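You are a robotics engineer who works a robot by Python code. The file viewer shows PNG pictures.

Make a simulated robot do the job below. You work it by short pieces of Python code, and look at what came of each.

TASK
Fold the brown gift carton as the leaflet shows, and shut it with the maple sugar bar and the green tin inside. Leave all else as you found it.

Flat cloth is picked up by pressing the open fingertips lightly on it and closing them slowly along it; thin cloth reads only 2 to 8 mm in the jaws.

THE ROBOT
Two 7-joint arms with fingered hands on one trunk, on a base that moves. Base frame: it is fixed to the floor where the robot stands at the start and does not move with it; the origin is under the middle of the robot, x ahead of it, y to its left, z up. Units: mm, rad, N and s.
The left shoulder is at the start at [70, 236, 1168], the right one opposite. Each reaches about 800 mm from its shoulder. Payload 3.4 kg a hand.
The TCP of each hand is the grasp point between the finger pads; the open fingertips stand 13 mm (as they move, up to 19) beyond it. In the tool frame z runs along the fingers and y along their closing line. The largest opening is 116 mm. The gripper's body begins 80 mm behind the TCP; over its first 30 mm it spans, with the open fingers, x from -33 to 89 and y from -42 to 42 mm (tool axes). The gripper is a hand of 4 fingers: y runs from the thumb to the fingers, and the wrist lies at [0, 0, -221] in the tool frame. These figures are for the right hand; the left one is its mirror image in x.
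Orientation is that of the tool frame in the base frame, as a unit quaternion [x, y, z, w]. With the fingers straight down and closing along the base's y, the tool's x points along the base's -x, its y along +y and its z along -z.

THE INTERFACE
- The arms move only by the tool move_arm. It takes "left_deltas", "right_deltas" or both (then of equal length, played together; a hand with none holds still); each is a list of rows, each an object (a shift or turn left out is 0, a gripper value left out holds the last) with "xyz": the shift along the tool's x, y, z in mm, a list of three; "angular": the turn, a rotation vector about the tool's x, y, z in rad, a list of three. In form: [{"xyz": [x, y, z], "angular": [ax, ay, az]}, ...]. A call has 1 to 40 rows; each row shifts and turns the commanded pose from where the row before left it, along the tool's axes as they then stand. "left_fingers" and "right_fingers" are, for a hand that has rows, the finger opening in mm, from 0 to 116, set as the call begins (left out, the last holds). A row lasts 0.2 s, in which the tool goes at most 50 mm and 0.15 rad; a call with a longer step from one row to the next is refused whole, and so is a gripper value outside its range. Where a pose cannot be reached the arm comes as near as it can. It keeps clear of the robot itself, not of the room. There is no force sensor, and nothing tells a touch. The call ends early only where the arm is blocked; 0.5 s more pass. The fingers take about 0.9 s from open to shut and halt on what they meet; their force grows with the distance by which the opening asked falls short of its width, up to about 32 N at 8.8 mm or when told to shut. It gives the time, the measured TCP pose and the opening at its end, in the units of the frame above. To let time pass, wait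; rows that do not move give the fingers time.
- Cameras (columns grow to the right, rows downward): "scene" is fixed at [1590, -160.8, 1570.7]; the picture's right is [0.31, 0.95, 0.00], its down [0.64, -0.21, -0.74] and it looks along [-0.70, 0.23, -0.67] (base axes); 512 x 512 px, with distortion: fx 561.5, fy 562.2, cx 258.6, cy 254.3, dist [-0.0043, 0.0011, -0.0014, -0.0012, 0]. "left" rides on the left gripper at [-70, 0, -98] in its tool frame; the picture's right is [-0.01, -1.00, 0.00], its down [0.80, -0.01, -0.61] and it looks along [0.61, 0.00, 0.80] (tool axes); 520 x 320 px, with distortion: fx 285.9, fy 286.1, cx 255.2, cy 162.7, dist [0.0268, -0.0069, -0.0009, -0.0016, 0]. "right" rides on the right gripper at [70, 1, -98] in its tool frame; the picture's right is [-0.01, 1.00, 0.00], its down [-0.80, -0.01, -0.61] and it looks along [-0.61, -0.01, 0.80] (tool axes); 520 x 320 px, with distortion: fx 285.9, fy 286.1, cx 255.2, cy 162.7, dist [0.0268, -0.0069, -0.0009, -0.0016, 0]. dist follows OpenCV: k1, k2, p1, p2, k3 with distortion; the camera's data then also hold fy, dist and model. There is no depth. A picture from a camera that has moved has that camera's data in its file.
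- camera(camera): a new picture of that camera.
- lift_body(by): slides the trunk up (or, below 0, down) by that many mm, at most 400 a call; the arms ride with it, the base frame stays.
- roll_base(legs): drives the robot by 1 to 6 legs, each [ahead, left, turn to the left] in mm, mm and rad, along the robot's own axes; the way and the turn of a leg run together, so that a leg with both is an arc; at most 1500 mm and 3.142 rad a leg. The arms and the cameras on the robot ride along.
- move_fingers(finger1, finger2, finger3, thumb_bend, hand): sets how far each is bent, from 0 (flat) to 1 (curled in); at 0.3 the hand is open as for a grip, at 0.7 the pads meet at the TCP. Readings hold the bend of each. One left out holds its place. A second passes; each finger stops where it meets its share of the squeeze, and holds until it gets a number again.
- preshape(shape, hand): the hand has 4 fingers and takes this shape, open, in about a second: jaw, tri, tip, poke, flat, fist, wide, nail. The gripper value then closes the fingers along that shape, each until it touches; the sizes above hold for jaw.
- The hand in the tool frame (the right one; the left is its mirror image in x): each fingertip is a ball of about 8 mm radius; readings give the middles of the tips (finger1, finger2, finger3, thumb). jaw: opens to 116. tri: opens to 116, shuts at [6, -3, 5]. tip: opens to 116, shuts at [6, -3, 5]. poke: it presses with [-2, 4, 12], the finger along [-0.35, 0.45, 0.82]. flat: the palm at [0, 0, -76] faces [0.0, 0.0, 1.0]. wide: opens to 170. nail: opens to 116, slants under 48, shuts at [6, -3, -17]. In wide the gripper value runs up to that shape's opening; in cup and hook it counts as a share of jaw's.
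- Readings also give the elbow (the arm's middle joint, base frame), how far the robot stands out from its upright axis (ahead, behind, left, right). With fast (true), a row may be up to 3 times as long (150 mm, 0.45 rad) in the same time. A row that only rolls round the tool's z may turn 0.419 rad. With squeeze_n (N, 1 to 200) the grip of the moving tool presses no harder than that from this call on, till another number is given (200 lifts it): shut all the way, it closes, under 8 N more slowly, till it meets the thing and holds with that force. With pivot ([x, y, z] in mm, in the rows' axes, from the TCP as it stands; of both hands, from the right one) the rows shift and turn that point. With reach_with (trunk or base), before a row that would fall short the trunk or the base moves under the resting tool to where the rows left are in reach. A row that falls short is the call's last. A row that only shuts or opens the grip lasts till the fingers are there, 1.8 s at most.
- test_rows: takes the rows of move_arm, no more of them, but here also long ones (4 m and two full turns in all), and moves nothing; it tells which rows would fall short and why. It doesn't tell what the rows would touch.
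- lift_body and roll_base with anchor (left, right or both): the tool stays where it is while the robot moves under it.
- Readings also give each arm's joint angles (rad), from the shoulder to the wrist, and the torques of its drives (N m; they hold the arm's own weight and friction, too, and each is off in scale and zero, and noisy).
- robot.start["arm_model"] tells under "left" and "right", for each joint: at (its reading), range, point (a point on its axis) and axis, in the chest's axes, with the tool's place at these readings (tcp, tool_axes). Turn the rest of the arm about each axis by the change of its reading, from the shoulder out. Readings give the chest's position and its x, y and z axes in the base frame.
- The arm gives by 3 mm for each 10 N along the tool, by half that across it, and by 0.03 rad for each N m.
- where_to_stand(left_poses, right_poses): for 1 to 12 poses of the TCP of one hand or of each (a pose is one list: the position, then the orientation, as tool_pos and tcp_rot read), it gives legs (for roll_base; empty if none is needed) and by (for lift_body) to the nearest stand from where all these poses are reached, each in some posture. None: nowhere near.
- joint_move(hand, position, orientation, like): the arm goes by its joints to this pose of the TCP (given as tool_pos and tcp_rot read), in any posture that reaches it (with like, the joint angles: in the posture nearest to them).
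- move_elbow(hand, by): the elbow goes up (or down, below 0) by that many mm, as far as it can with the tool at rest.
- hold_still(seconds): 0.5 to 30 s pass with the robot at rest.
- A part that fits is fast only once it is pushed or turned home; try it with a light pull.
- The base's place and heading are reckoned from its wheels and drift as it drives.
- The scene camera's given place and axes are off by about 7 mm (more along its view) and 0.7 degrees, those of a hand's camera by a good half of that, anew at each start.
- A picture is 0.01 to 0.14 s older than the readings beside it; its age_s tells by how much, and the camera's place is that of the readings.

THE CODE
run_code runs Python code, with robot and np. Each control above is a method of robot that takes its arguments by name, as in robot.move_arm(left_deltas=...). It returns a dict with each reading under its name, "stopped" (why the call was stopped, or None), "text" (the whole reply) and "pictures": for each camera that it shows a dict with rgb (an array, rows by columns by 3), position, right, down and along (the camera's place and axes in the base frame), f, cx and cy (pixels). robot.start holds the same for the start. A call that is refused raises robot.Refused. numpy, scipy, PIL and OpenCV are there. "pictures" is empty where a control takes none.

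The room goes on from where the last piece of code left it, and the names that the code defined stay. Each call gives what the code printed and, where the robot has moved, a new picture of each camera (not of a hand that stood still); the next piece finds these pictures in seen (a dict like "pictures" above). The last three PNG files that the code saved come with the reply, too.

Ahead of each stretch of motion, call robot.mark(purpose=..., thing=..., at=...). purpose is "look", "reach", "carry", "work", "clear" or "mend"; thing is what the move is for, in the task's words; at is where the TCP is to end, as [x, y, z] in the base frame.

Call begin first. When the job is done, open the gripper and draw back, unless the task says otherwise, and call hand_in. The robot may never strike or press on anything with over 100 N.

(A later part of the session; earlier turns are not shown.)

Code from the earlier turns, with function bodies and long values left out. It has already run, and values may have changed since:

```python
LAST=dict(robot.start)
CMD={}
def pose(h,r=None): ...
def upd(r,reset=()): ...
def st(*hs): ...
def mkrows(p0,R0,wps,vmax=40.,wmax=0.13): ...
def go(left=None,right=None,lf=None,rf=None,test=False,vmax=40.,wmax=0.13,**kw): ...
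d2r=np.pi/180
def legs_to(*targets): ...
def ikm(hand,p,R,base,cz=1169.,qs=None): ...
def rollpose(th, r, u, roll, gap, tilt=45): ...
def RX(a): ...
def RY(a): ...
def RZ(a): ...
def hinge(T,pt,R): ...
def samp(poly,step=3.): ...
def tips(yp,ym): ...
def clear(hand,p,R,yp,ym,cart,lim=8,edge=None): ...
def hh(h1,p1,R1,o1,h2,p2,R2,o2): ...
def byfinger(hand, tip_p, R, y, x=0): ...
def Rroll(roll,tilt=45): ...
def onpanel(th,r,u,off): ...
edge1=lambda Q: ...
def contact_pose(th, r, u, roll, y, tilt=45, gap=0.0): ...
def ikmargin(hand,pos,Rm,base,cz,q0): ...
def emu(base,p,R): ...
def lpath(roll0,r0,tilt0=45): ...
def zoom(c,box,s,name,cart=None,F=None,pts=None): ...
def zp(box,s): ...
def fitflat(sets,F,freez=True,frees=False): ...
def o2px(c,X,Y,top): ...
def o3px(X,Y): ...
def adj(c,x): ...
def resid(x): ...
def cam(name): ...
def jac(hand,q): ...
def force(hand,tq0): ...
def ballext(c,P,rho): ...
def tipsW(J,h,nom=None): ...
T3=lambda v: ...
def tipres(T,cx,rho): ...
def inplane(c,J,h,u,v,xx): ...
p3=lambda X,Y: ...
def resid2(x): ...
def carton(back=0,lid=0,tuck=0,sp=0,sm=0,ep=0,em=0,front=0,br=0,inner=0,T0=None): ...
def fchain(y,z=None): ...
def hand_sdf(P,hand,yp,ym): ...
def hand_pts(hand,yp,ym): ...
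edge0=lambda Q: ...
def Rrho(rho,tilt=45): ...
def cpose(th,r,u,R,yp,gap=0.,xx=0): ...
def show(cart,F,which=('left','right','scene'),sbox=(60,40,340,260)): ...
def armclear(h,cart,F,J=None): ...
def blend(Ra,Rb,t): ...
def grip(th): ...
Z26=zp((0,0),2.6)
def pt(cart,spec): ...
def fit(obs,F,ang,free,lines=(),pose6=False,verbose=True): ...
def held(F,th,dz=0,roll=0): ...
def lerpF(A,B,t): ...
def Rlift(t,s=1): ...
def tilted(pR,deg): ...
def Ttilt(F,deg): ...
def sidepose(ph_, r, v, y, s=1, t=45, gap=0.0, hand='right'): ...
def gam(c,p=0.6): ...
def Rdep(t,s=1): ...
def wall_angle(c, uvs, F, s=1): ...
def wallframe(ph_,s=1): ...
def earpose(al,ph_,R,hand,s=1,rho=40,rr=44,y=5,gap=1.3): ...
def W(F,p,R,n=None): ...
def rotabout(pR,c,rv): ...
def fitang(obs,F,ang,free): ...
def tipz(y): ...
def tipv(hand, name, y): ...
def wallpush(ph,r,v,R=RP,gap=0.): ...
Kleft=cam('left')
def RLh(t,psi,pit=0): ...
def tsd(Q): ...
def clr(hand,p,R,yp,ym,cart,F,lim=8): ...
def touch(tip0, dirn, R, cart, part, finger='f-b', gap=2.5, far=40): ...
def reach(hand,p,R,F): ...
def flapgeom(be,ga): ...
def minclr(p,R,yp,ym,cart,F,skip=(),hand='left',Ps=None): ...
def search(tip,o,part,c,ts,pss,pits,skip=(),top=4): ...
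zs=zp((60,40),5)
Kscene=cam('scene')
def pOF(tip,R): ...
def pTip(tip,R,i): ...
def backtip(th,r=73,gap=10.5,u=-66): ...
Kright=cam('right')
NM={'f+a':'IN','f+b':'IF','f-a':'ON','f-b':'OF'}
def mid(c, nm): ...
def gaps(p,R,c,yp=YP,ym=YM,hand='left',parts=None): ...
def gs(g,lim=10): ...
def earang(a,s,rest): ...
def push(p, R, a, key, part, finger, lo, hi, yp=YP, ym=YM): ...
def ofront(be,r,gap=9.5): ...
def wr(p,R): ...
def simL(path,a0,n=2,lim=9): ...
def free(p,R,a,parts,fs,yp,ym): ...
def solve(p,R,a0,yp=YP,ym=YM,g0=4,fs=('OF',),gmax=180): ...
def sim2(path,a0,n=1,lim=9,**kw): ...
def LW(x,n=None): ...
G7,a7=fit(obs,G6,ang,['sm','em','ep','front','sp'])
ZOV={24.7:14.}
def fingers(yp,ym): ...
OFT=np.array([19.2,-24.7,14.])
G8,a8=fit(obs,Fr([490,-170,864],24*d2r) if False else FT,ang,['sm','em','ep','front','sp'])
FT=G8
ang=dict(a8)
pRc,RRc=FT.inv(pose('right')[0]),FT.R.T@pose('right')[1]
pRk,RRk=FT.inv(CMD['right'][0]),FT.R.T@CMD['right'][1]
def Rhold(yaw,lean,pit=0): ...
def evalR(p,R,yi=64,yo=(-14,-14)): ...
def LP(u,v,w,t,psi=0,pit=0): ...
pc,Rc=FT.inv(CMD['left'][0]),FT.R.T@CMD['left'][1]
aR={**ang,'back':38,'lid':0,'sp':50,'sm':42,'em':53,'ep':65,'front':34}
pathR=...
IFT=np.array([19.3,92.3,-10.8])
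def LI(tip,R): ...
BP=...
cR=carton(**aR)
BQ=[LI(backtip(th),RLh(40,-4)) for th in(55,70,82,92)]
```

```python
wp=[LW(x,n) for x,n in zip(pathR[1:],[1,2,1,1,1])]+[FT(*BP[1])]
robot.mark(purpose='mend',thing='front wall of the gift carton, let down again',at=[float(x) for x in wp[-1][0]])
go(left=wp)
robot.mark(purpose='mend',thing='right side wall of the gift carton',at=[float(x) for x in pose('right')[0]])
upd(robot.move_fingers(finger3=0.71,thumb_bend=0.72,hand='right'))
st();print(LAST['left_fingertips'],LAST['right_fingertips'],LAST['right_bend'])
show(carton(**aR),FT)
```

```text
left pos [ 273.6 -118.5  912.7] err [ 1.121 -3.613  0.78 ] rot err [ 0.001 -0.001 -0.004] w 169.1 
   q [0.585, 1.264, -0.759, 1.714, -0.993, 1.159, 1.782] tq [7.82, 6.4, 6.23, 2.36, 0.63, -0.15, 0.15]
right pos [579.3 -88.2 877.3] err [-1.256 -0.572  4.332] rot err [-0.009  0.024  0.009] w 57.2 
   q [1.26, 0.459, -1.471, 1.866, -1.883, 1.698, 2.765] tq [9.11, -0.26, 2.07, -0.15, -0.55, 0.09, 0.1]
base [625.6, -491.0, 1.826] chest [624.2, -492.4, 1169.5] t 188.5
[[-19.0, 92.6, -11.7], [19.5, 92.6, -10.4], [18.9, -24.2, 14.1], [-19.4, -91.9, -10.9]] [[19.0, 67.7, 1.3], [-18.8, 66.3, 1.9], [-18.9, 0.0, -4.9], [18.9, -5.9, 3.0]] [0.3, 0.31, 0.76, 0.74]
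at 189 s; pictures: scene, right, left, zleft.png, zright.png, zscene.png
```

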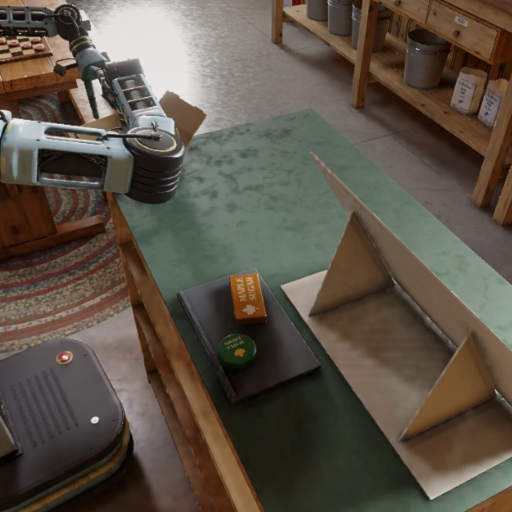

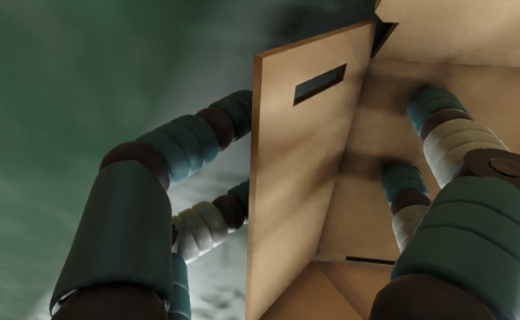

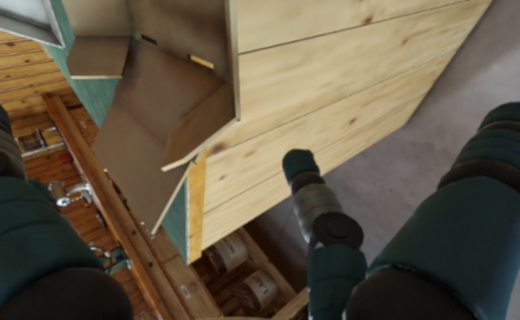

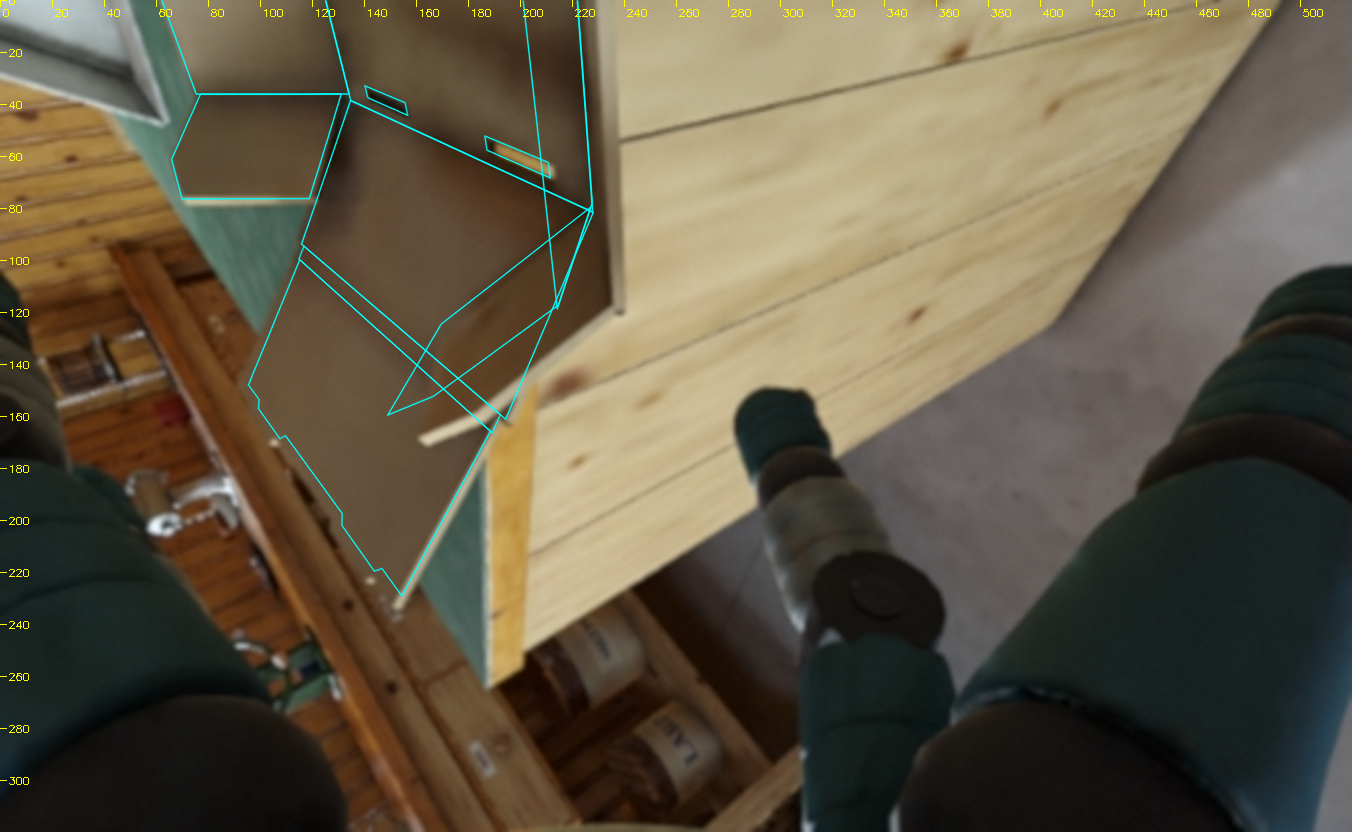

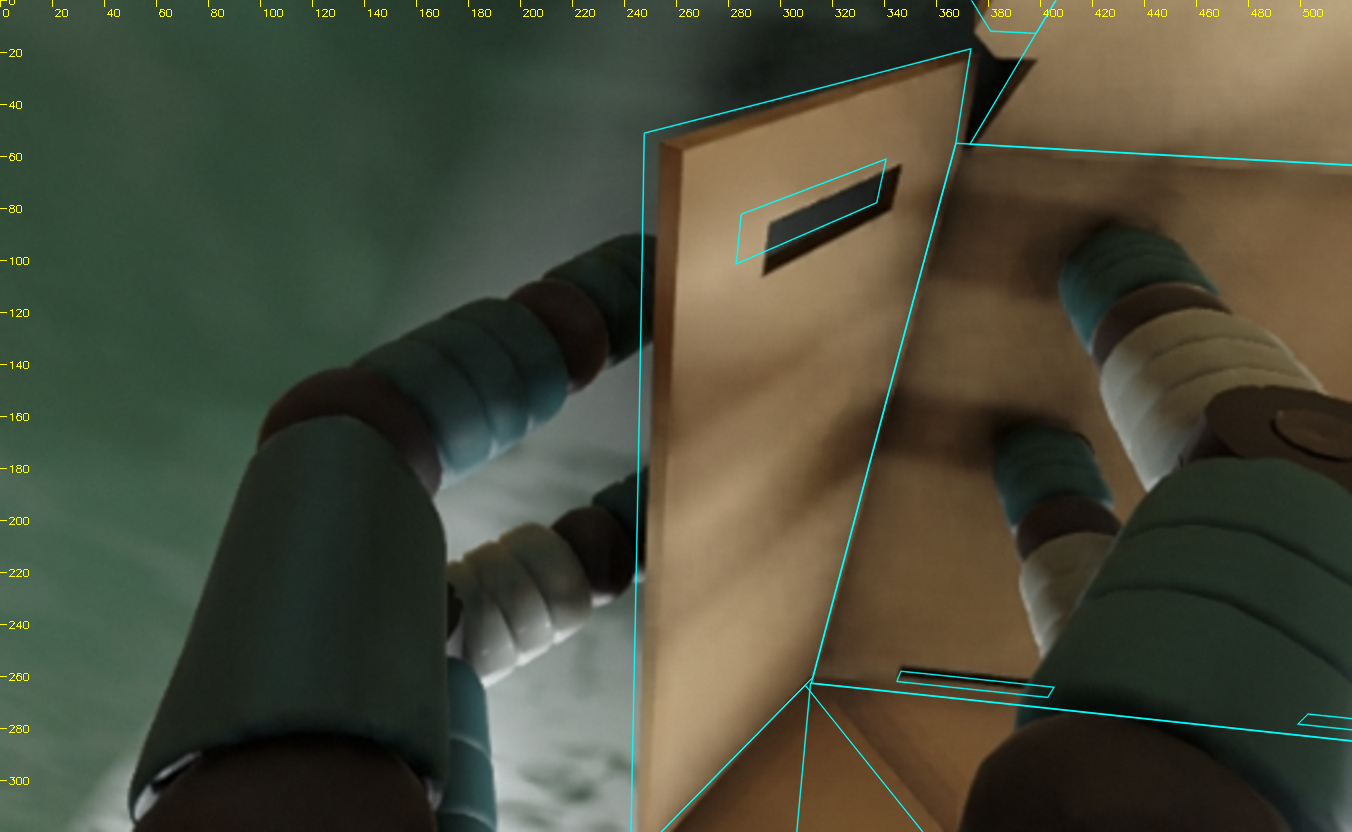

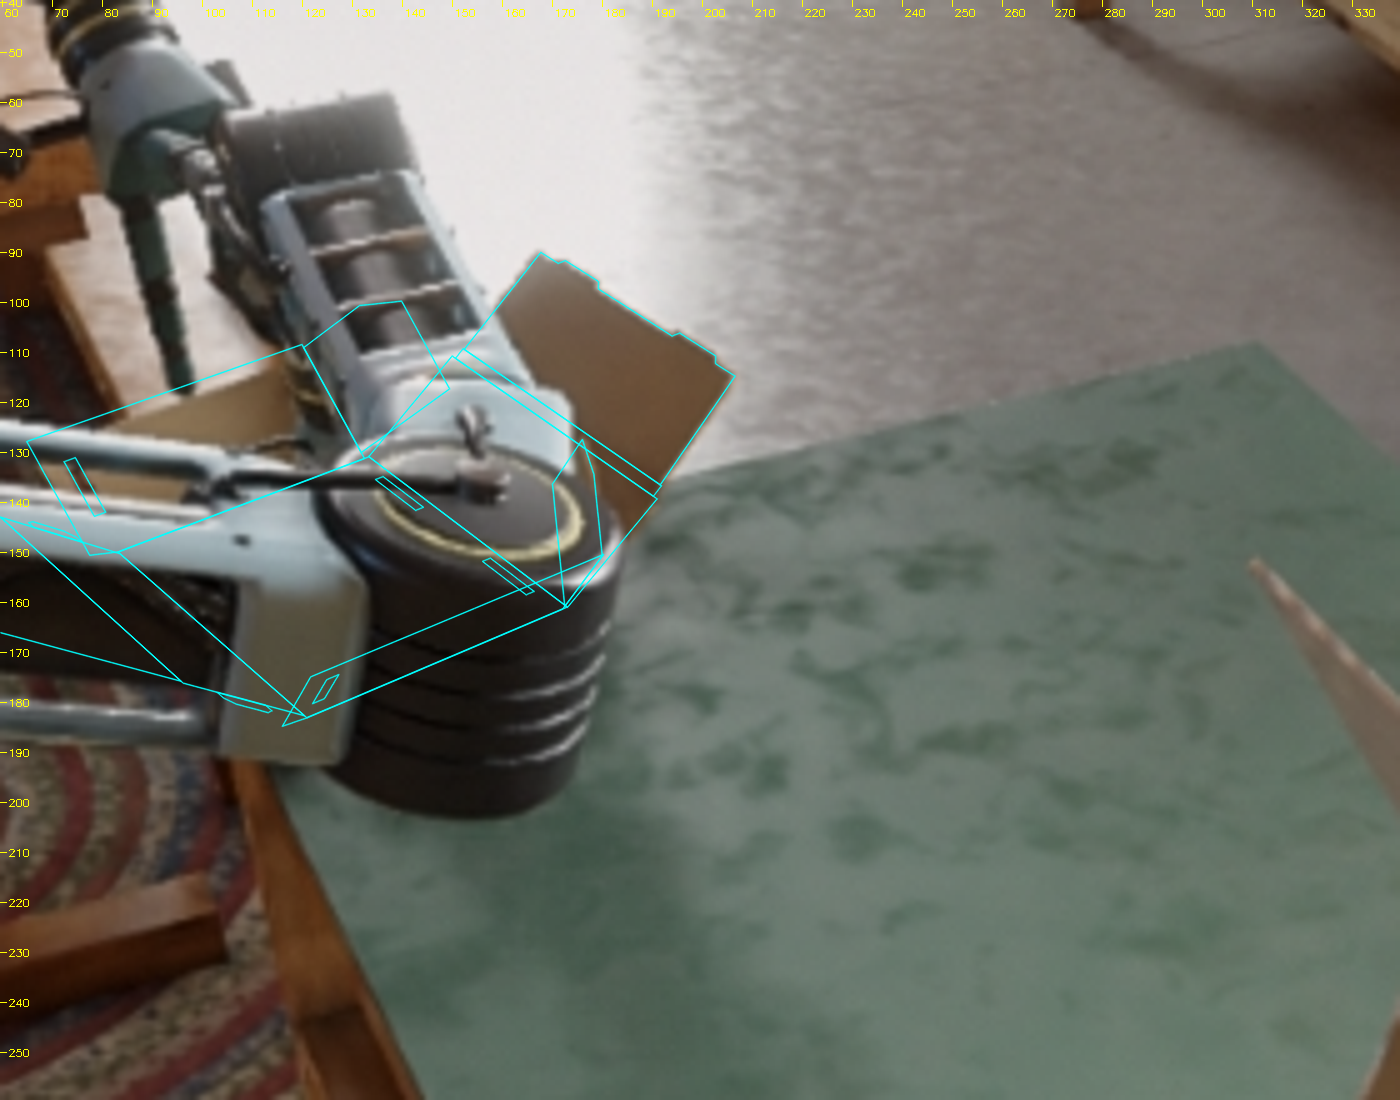

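```python
obs=[(Kright,('slotp',1),Z26(769,224)),(Kright,('slotp',0),Z26(902,164)),(Kright,('slotp',3),Z26(891,209)),(Kright,('slotp',2),Z26(763,277)),(Kright,('sidep',2),Z26(683,150)),(Kright,('sidep',1),Z26(976,62)),(Kright,('fslot1',1),Z26(903,665)),(Kright,('sidep',4),Z26(815,680)),(Kright,('tab1',0),Z26(1037,59)),(Kright,('back',1),Z26(977,148)),
(Kscene,('inner',2),zs(735,376)),(Kscene,('inner',11),zs(540,252)),(Kleft,('fslot-1',1,2),Z26(554,171)),(Kleft,('fslot1',0,3),Z26(408,110)),(Kleft,('sidem',3),Z26(612,312)),(Kleft,('earm',3),Z26(419,437)),(Kleft,('inner',11),Z26(395,603)),(Kleft,('earp',3),Z26(182,198))]
G9,a9=fit(obs,FT,aR,['sp','sm','em','ep','front','back'])
G9r,_=fit(obs[:10],FT,aR,['sp','back'])
print([G9r.inv(t).round(1) for t in tipsW(LAST,'right')],G9r.inv(pose('right')[0]))
```

```text
O [ 478.758 -170.601  864.   ] deg 22.32 {'back': 45.3, 'lid': 0.0, 'tuck': 0.0, 'sp': 53.2, 'sm': 32.1, 'ep': 67.7, 'em': 52.7, 'front': 35.0, 'br': 2.0, 'inner': 2.0}  res [-0.1  1.1 -1.   0.6 -0.6  0.1 -0.3 -0.1  0.3 -0.   0.6 -3.1  0.1  2.9  0.2 -0.5  1.9  0.1 -0.8  0.1 -0.6 -0.8 -0.4 -0.8 -1.3  0.7 -0.3  0.3  0.
 -0.2 -0.1  0.2  0.5 -1.7  0.4 -0.3]
O [ 478.804 -170.587  864.   ] deg 22.31 {'back': 45.4, 'lid': 0.0, 'tuck': 0.0, 'sp': 53.2, 'sm': 42.0, 'ep': 65.0, 'em': 53.0, 'front': 34.0, 'br': 2.0, 'inner': 2.0}  res [-0.1  1.1 -1.   0.6 -0.7  0.  -0.2 -0.1  0.4 -0.1  0.5 -3.2  0.   2.9  0.1 -0.5  1.8  0.1 -0.9  0. ]
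[array([58.1, 15.3,  5.7]), array([57.5, 53.2,  5.3]), array([122.7,  56.9,  18.2]), array([131.5,  19.5,  10.8])] [124.25   38.064  13.3  ]
at 189 s; pictures: none, as the robot has not moved
```

```python
FT=G9;ang=dict(a9)
Rb=RLh(40,-3)
BP=[LI((-135,20,105),RLh(43,-3)),LI((-125,-40,52),Rb),LI(backtip(45,gap=20,u=-112),Rb),LI(backtip(45,gap=16),Rb)]
def holdcmd(u,v,yaw,lean,over,yi=54):
    R=Rhold(yaw,lean);return np.array([u,v,5-over])-R@np.array([0,yi,tipz(yi)]),R
pk,Rk=FT.inv(CMD['right'][0]),FT.R.T@CMD['right'][1]
robot.mark(purpose='mend',thing='floor of the gift carton, hold it anew',at=[float(x) for x in FT.p(holdcmd(55,32,11,5,14)[0])])
go(left=[FT(*BP[0])],right=[W(FT,pk+[0,0,12],Rk,2)])
upd(robot.move_fingers(finger1=0.39,finger2=0.39,hand='right'));print(LAST['right_fingertips'],LAST['right_bend'])
go(left=[FT(*BP[1]),FT(*BP[2])],right=[W(FT,*holdcmd(55,32,11,3,-4),3)])
tqR0=np.array(LAST['right_joint torques']);st('right');print(LAST['right_fingertips'],LAST['right_bend']);print([FT.inv(t).round(1) for t in tipsW(LAST,'right')])
show(carton(**ang),FT,('right','left'))
```

```text
[[19.4, 53.0, 5.5], [-19.3, 53.7, 3.9], [-18.8, -6.7, 4.4], [18.9, -5.9, 3.0]] [0.39, 0.39, 0.71, 0.74]
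right pos [561.9 -89.6 882.2] err [-0.356  1.075 -0.203] rot err [-0.004  0.001  0.004] w 43.4 
   q [1.281, 0.433, -1.475, 1.843, -1.857, 1.658, 2.632] tq [12.3, -0.16, 5.5, 1.37, -0.01, 0.04, -0.05]
base [625.6, -491.0, 1.826] chest [624.3, -491.3, 1171.2] t 192.8
[[19.4, 53.0, 5.5], [-19.3, 53.7, 3.9], [-18.8, -6.7, 4.4], [18.9, -5.9, 3.0]] [0.39, 0.39, 0.71, 0.74]
[array([59.8, 14.1, 10.2]), array([51.5, 51.9, 11.6]), array([110.8,  63.1,  14.1]), array([117.3,  26. ,  15.6])]
at 193 s; pictures: scene, right, left, zright.png, zleft.png
```

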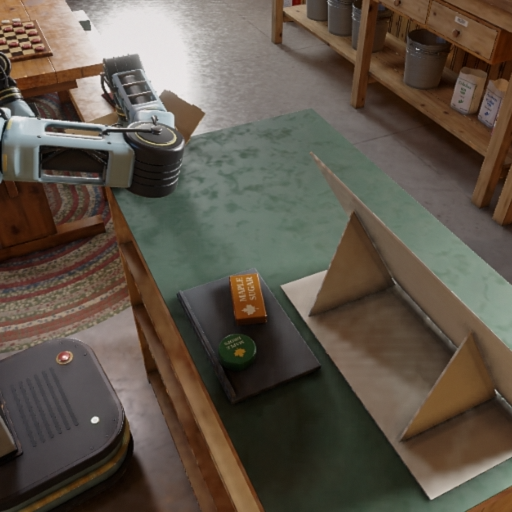

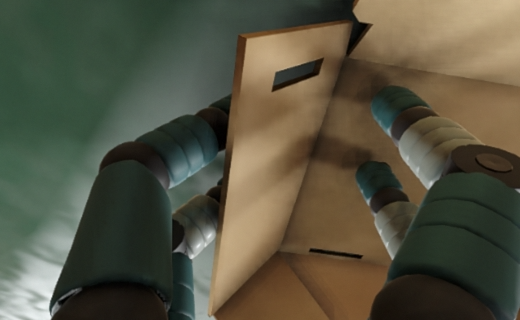

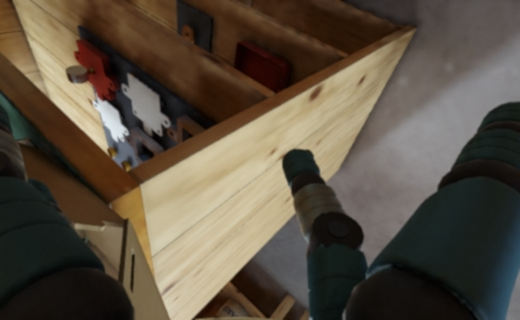

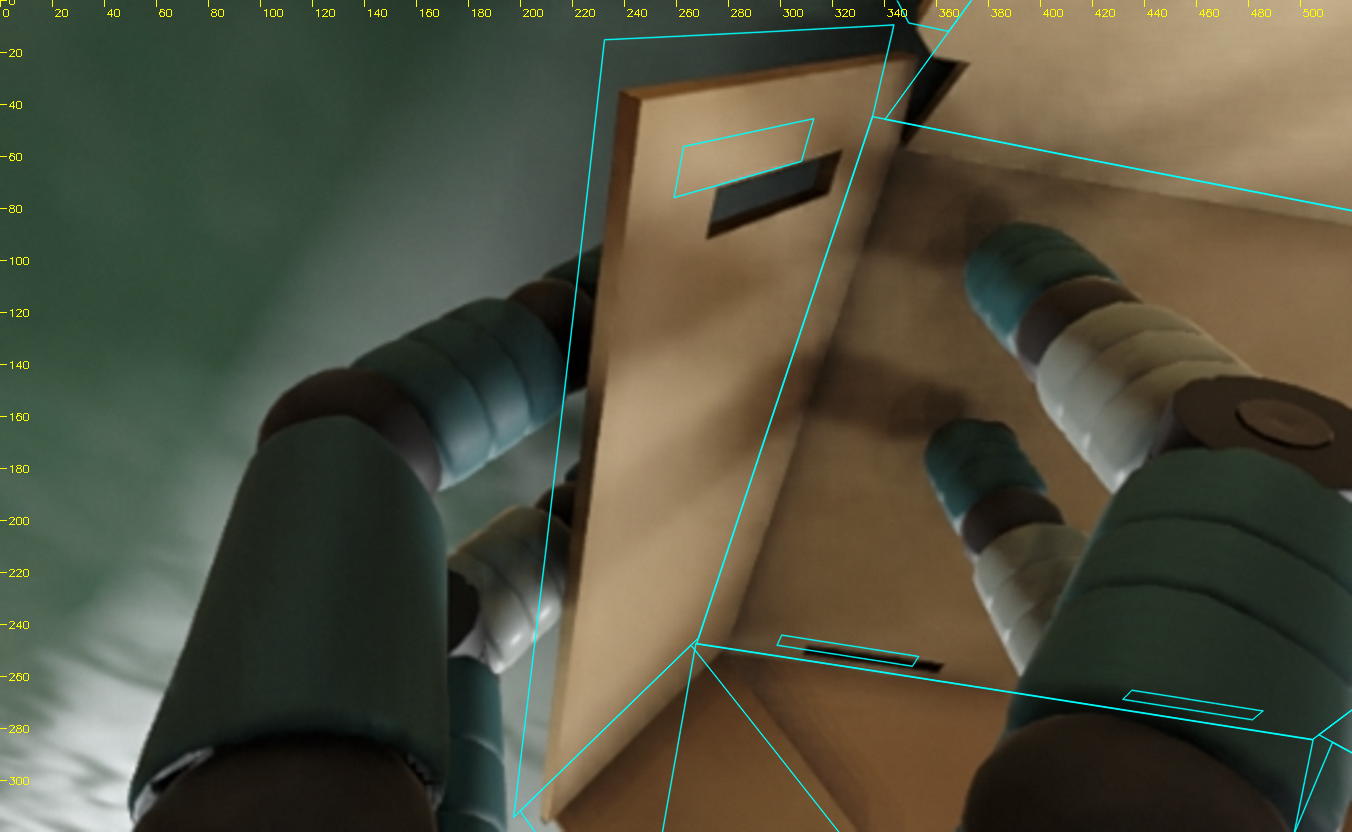

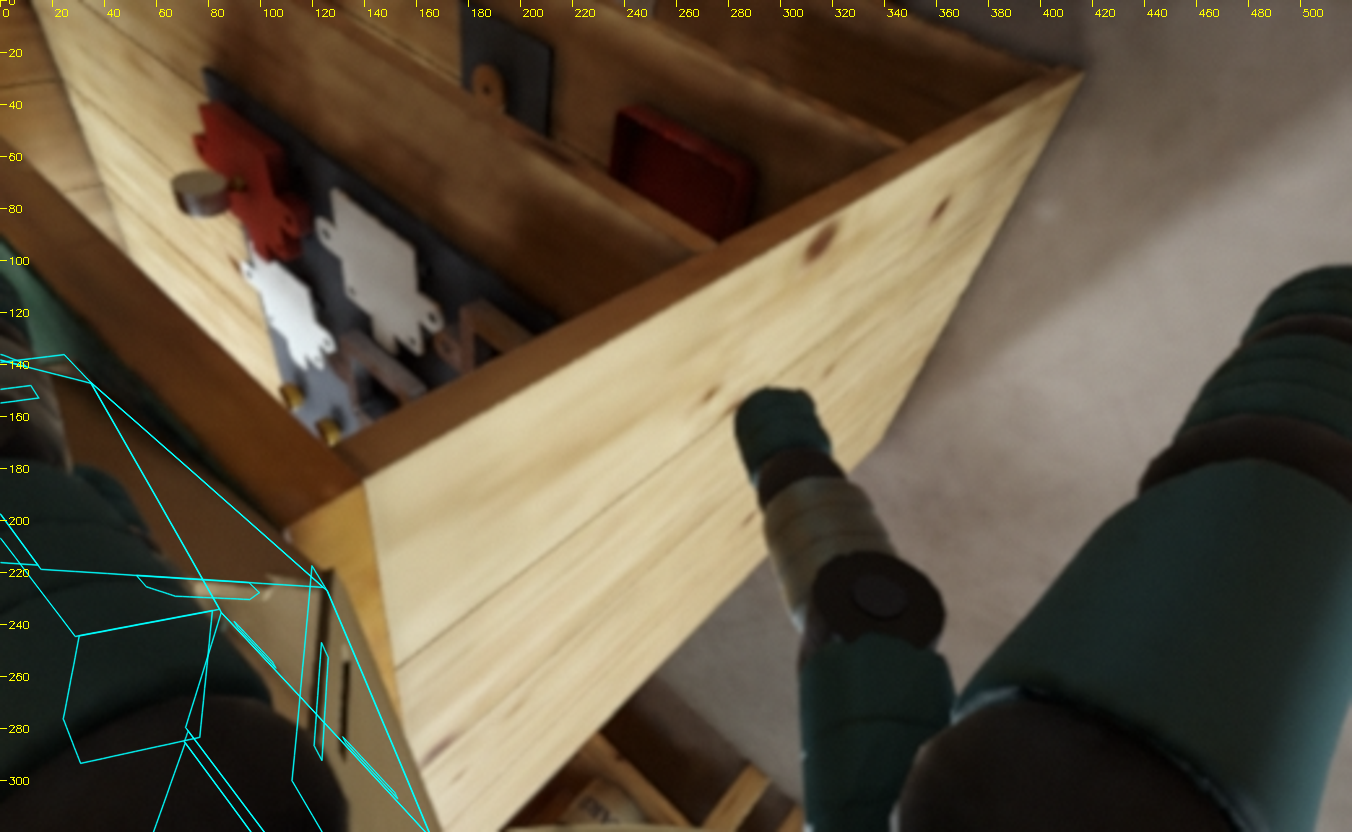

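```python
obs=[(Kright,('slotp',1),Z26(718,190)),(Kright,('slotp',0),Z26(843,149)),(Kright,('slotp',3),Z26(830,193)),(Kright,('slotp',2),Z26(706,240)),(Kright,('sidep',2),Z26(642,99)),(Kright,('sidep',1),Z26(915,62)),(Kright,('fslot1',1,2),Z26(805,652)),(Kright,('fslot1',0,3),Z26(942,668)),(Kright,('sidep',4),Z26(722,655)),(Kright,('tab1',0),Z26(969,62)),(Kright,('back',1),Z26(902,148)),(Kright,('sidep',3),Z26(553,820))]
G10,a10=fit(obs,FT,ang,['sp','back'])
print([G10.inv(t).round(1) for t in tipsW(LAST,'right')],G10.inv(pose('right')[0]),(G10.R.T@pose('right')[1]).round(3))
```

```text
O [ 473.727 -171.204  864.   ] deg 23.7 {'back': 43.4, 'lid': 0.0, 'tuck': 0.0, 'sp': 52.6, 'sm': 32.1, 'ep': 67.7, 'em': 52.7, 'front': 35.0, 'br': 2.0, 'inner': 2.0}  res [-0.9  0.1 -1.8  1.3 -1.3  0.   0.1 -0.8  0.7  0.7  0.2 -1.5  0.2 -0.4 -0.3  0.8  1.4 -2.   1.2  0.1  2.  -0.3 -1.5  3.6]
[array([65. , 11.1, 10.2]), array([57.6, 49.1, 11.6]), array([117.1,  59. ,  14.1]), array([122.7,  21.7,  15.6])] [113.538  39.278  18.2  ] [[ 0.171 -0.984  0.049]
 [-0.985 -0.171  0.005]
 [ 0.003 -0.049 -0.999]]
at 193 s; pictures: none, as the robot has not moved
```

```python
FT=G10;ang=dict(a10)
def holdcmd(u,v,yaw,lean,over,yi=53.3,zi=4.8):
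    R=Rhold(yaw,lean);return np.array([u,v,5.5-over])-R@np.array([0,yi,zi]),R
robot.mark(purpose='reach',thing='floor and back wall of the gift carton',at=[float(x) for x in FT.p(holdcmd(59,31.5,10,5,13)[0])])
go(right=[W(FT,*holdcmd(58.5,31.5,10,3,0),1),W(FT,*holdcmd(60,31.5,10,5,13),3)],left=[W(FT,*LI(backtip(44,gap=17),Rb),4)])
st('right');print(LAST['right_fingertips'],LAST['right_bend'],force('right',tqR0));print([FT.inv(t).round(1) for t in tipsW(LAST,'right')])
show(carton(**ang),FT,('right','left'))
```

```text
right pos [558.9 -88.5 876.1] err [-0.93   0.513 10.173] rot err [-0.017  0.042  0.   ] w 43.6 
   q [1.271, 0.428, -1.482, 1.826, -1.873, 1.634, 2.618] tq [3.29, -0.05, -2.96, 0.38, 0.1, 0.23, -0.15]
base [625.6, -491.0, 1.826] chest [625.2, -493.6, 1170.3] t 195.0
[[19.8, 52.6, 3.8], [-19.3, 53.7, 3.9], [-18.8, -6.7, 4.4], [18.9, -5.9, 3.0]] [0.39, 0.38, 0.71, 0.74] [-0.509  0.999 24.988]
[array([63.1, 12.9,  5.9]), array([55.2, 51.3,  6.1]), array([114.7,  61.2,   8.2]), array([120.4,  24. ,   9.2])]
at 195 s; pictures: scene, right, left, zright.png, zleft.png
```

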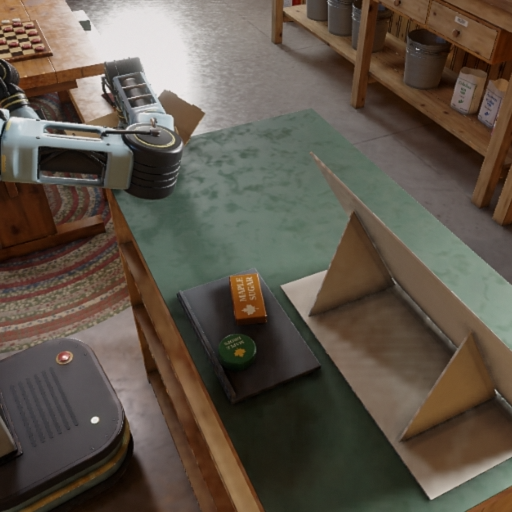

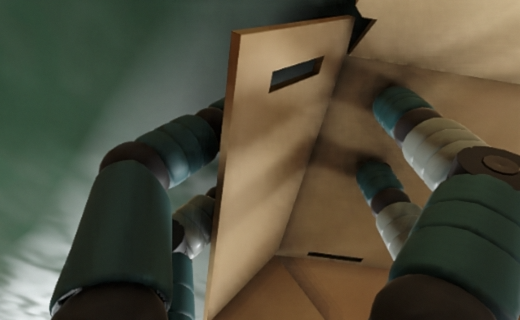

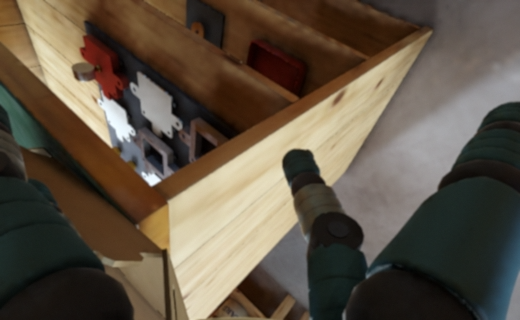

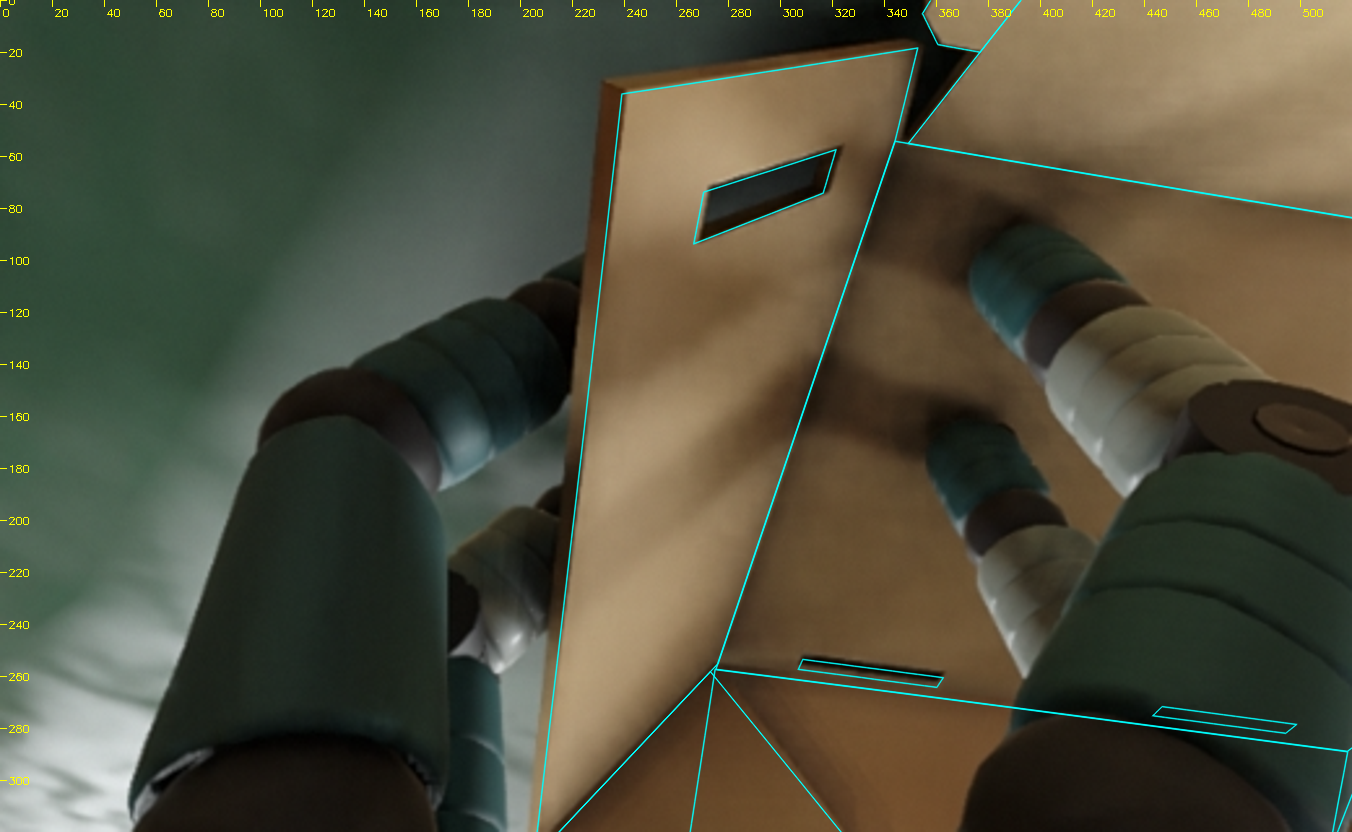

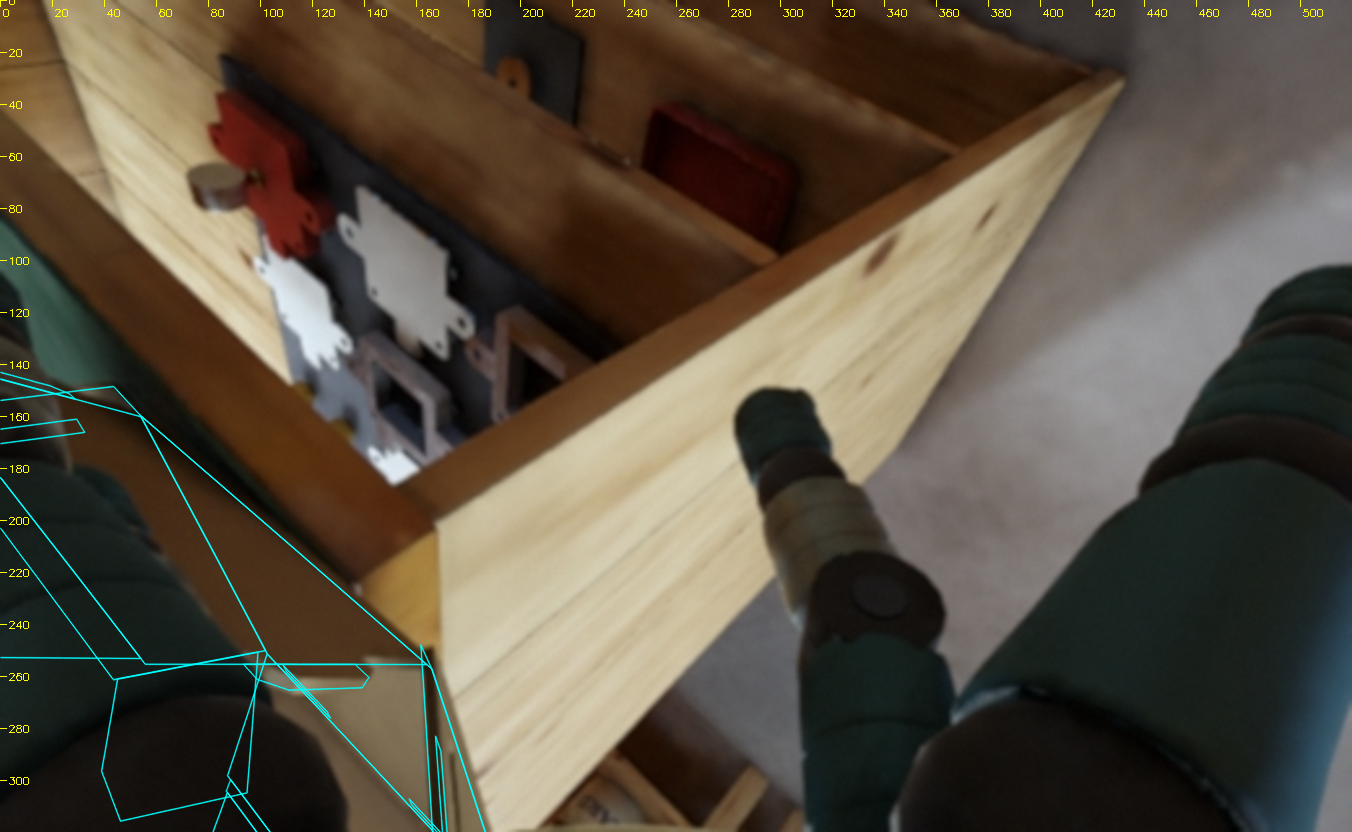

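```python
tqR0=np.array(LAST['right_joint torques'])
BQ=[LI(backtip(th),Rb) for th in(56,70,82,92.5)]
robot.mark(purpose='work',thing='back wall of the gift carton',at=[float(x) for x in FT.p(BQ[-1][0])])
go(left=[W(FT,*x,1) for x in BQ]);st();print(force('right',tqR0),FT.inv(tipsW(LAST,'left')[1]))
ang.update(back=92)
show(carton(**ang),FT,('right','scene'))
zoom(gam(Kright),(250,0,460,170),6,'a.png',carton(**ang),FT)
```

```text
left pos [ 364.9 -247.6  869.3] err [ 1.495 -2.583 -0.486] rot err [ 0.    -0.001 -0.007] w 168.8 
   q [0.164, 1.672, -0.73, 2.363, -1.225, 0.641, 2.03] tq [3.97, 6.79, 4.35, 2.36, 0.47, -0.52, 0.17]
right pos [559.  -88.6 876.4] err [-0.83   0.413 10.473] rot err [-0.02   0.041 -0.003] w 43.6 
   q [1.271, 0.426, -1.48, 1.824, -1.871, 1.635, 2.62] tq [3.34, -0.82, -2.95, 0.13, 0.06, 0.37, -0.14]
base [625.6, -491.0, 1.826] chest [625.0, -493.6, 1170.2] t 196.5
[-0.102  0.122 -0.351] [-65.217 -10.64   76.056]
at 197 s; pictures: scene, left, zright.png, zscene.png, a.png
```

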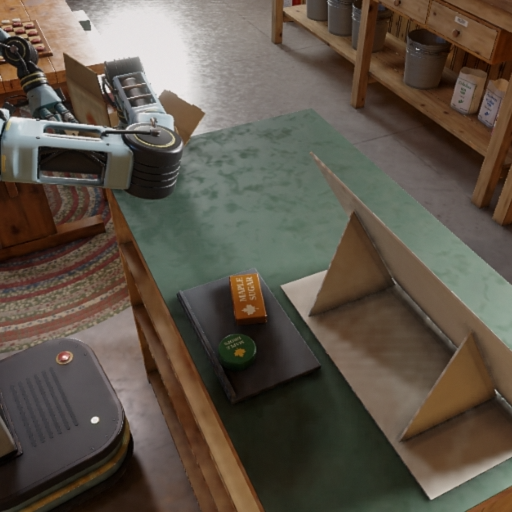

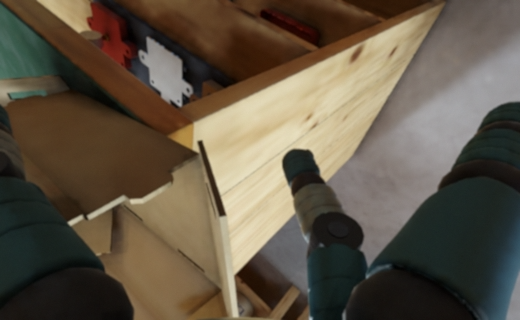

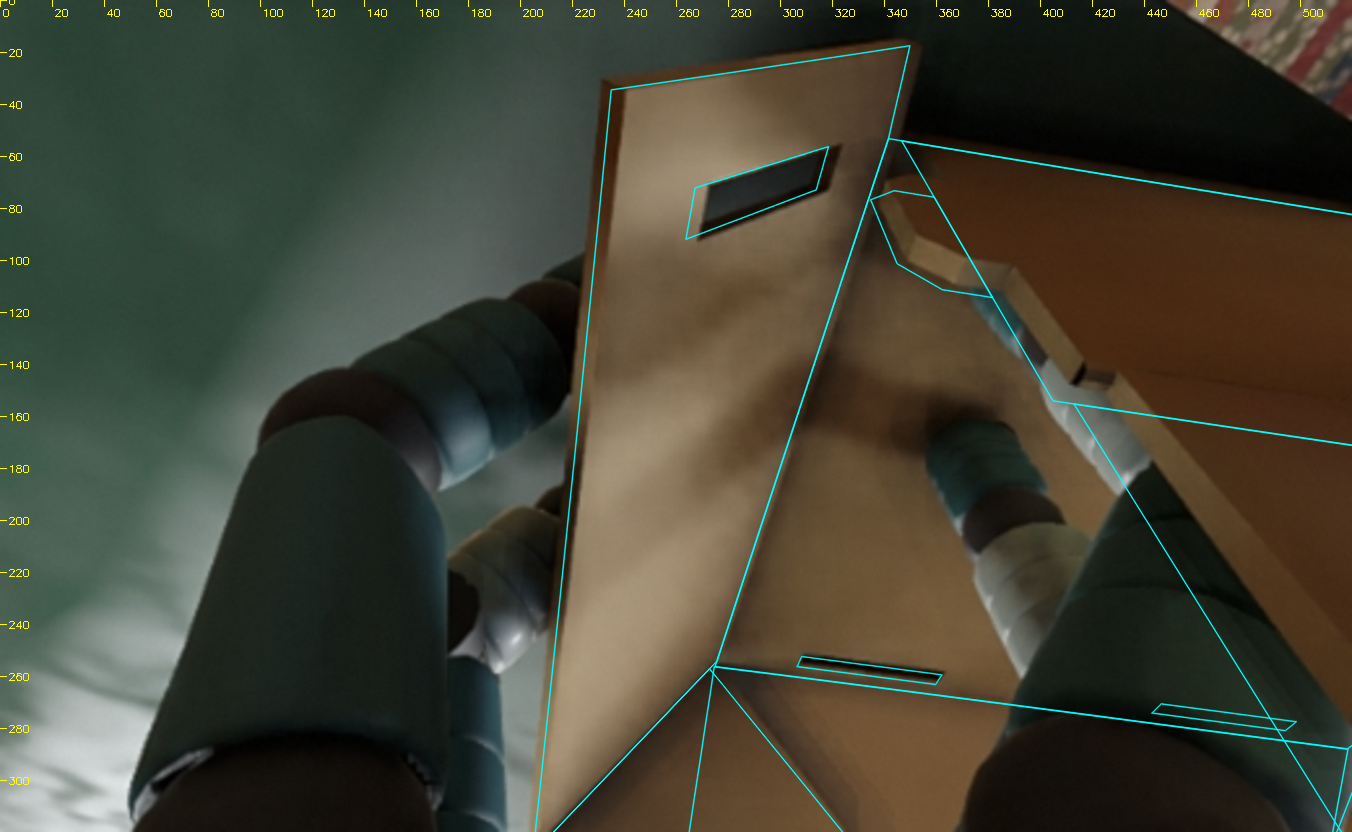

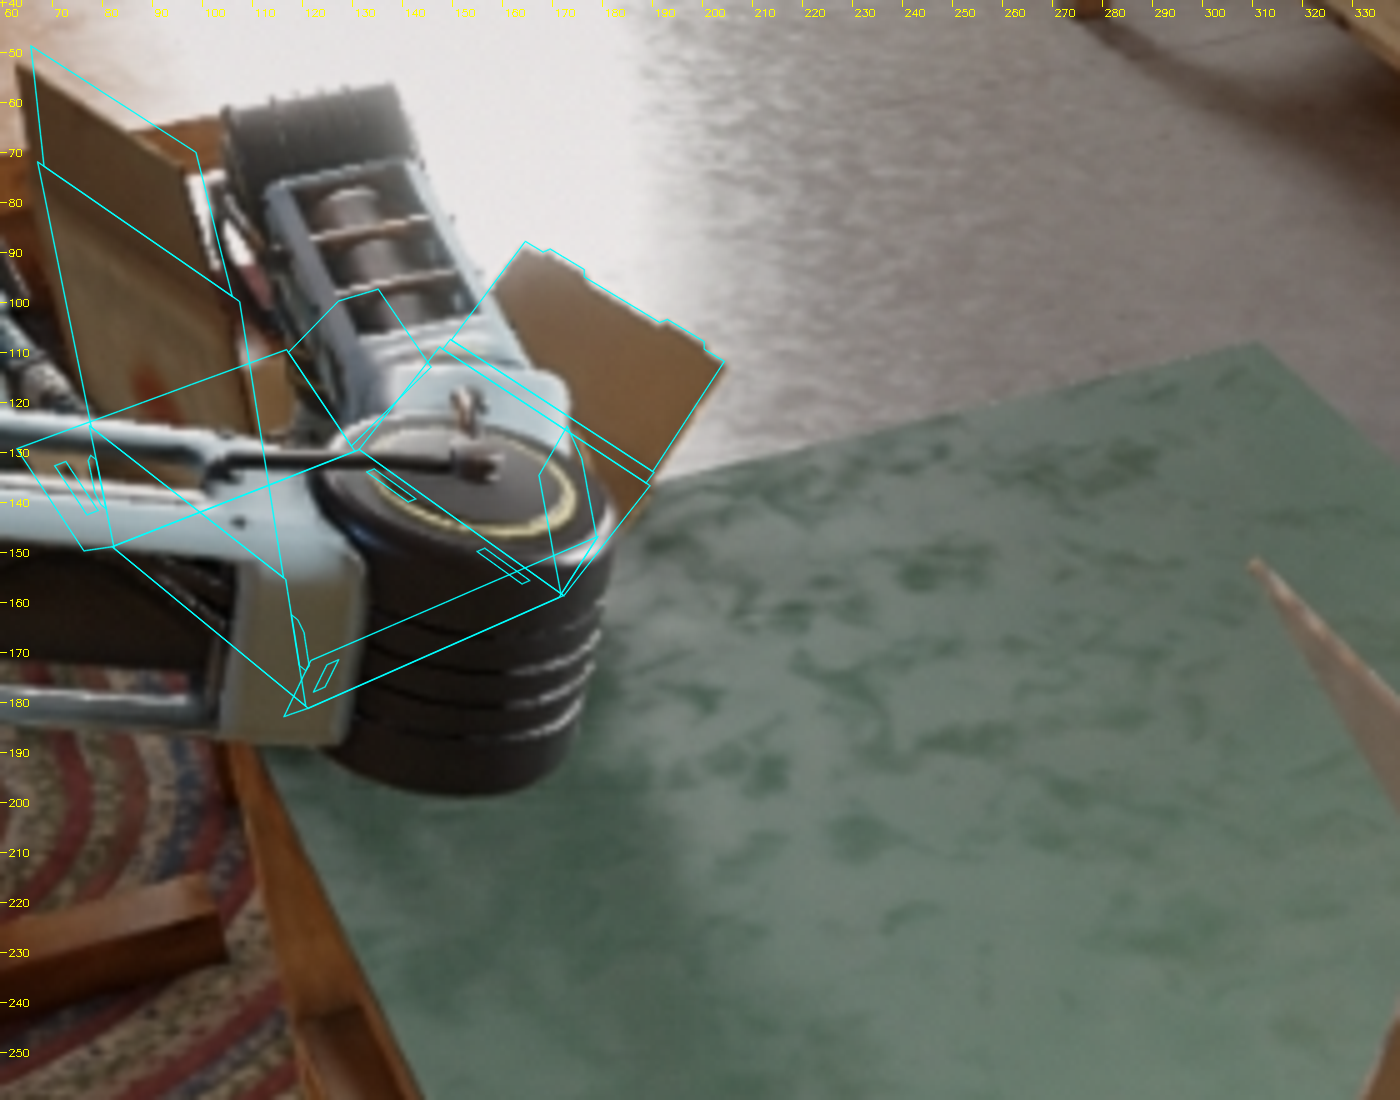

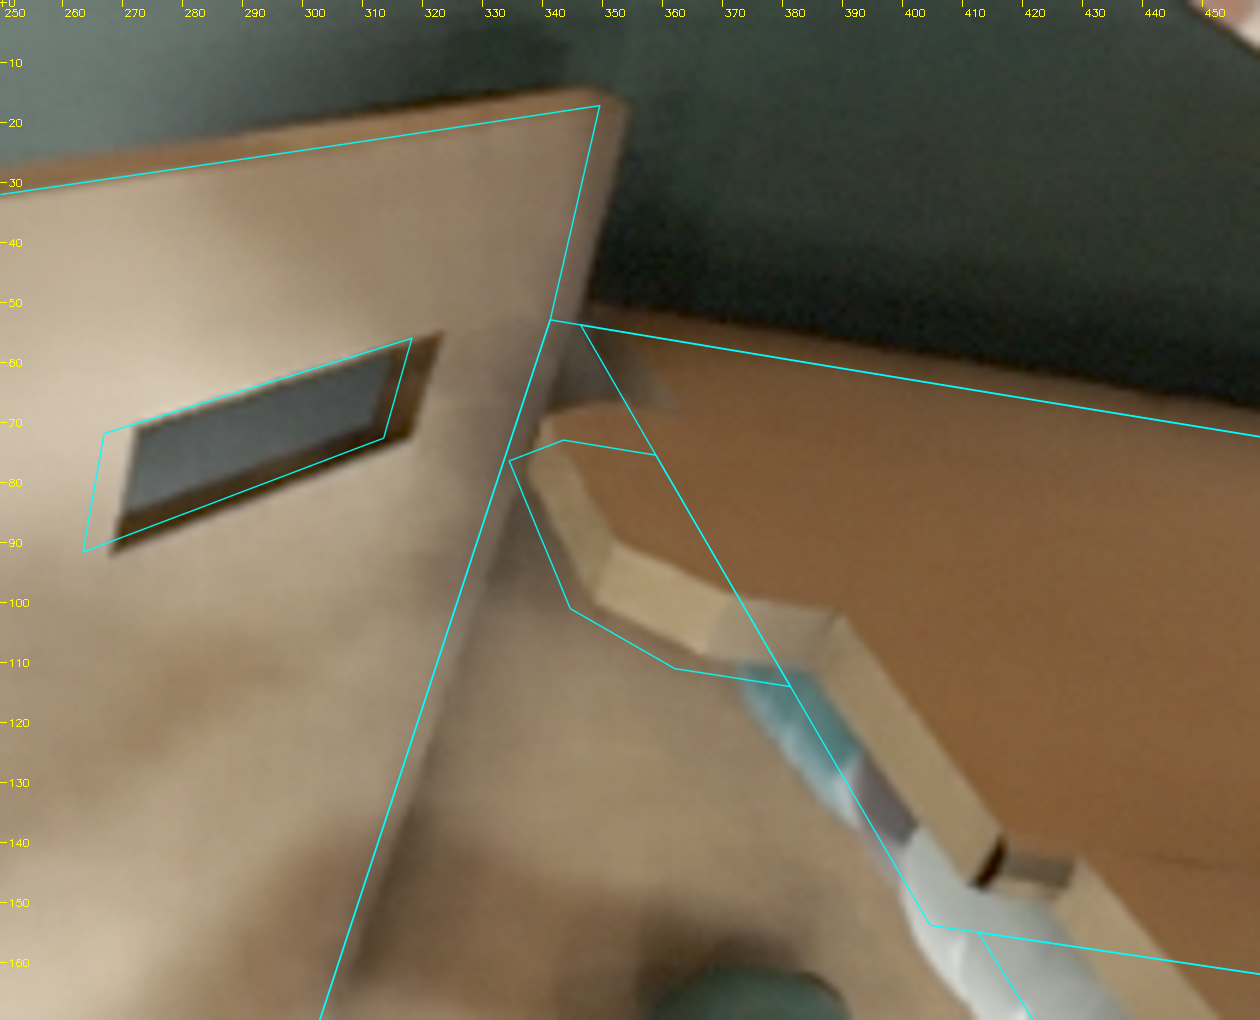

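```python
z6=zp((250,0,460,170),6)
obs=[(Kright,('slotp',1),z6(137,430)),(Kright,('slotp',0),z6(443,332)),(Kright,('slotp',3),z6(413,438)),(Kright,('slotp',2),z6(108,557)),(Kright,('sidep',2),Z26(624,94)),(Kright,('sidep',1),z6(625,108)),(Kright,('fslot1',1,2),Z26(800,660)),(Kright,('fslot1',0,3),Z26(941,677)),(Kright,('sidep',4),Z26(716,667)),
(Kright,('tab1',2),z6(530,470)),(Kright,('tab1',3),z6(595,600)),(Kright,('tab1',4),z6(708,650)),(Kright,('tab1',5),z6(815,668)),(Kright,('back',2),z6(973,885))]
G11,a11=fit(obs,FT,ang,['sp','back'])
cc=carton(**a11);print(cc['tab1'][:,1].round(1))
print([G11.inv(t).round(1) for t in tipsW(LAST,'right')],G11.inv(pose('right')[0]),(G11.R.T@pose('right')[1]).round(3))
p,R=pose('right');p=G11.inv(p);R=G11.R.T@R
for y,z in((0,-1),(5,-5),(10,-11),(13.2,-14.6),(16.8,-19.5)): print(y,(p+R@[-19,y,z]).round(1),(p+R@[19,y,z]).round(1))
```

```text
O [ 472.715 -171.376  864.   ] deg 23.51 {'back': 90.8, 'lid': 0.0, 'tuck': 0.0, 'sp': 53.0, 'sm': 32.1, 'ep': 67.7, 'em': 52.7, 'front': 35.0, 'br': 2.0, 'inner': 2.0}  res [-0.8  1.1 -2.   1.4 -1.8  0.3  0.2 -0.3  1.4 -1.1 -1.3 -0.1  0.4  0.6 -0.3  1.1  1.  -2.4  0.1 -2.9  0.6 -1.2 -0.4  0.1  1.2  0.2  0.3  2.3]
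[0.3 0.3 0.3 0.6 0.6 0.6]
[array([64. , 12.9,  6.3]), array([56.1, 51.2,  6.4]), array([115.6,  61.2,   8.4]), array([121.4,  23.9,   9.5])] [112.144  41.481  12.4  ] [[ 0.174 -0.984  0.04 ]
 [-0.985 -0.174  0.014]
 [-0.007 -0.042 -0.999]]
0 [108.8  60.2  13.5] [115.4  22.8  13.3]
5 [103.7  59.3  17.3] [110.3  21.8  17.1]
10 [98.6 58.3 23.1] [105.2  20.9  22.8]
13.2 [95.3 57.7 26.6] [101.9  20.3  26.3]
16.8 [91.5 57.  31.3] [98.1 19.6 31.1]
at 197 s; pictures: none, as the robot has not moved
```

```python
FT=G11;ang=dict(a11)
pl,Rl=CMD['left'];go(left=[(pl+3.6*FT.R[:,1],Rl,1)])
robot.mark(purpose='work',thing='right side wall of the gift carton',at=[float(x) for x in pose('right')[0]])
upd(robot.move_fingers(finger3=0.80,thumb_bend=0.91,hand='right'));print(LAST['right_fingertips'],LAST['right_bend'])
print([FT.inv(t).round(1) for t in tipsW(LAST,'right')],force('right',tqR0))
ang.update(back=93.4,sp=80)
show(carton(**ang),FT,('right',))
zoom(gam(Kright),(300,0,460,150),7,'a.png')
```

```text
[[19.4, 56.1, 5.4], [-19.5, 55.1, 5.5], [-19.4, 6.6, -7.2], [17.9, 21.5, -17.5]] [0.37, 0.37, 0.8, 0.95]
[array([64.2, 13.9,  6.1]), array([58.3, 52.3,  6.1]), array([105.6,  60.7,  20.4]), array([97.2, 21.3, 30.1])] [ 3.597  1.671 -0.357]
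at 198 s; pictures: scene, right, left, zright.png, a.png
```

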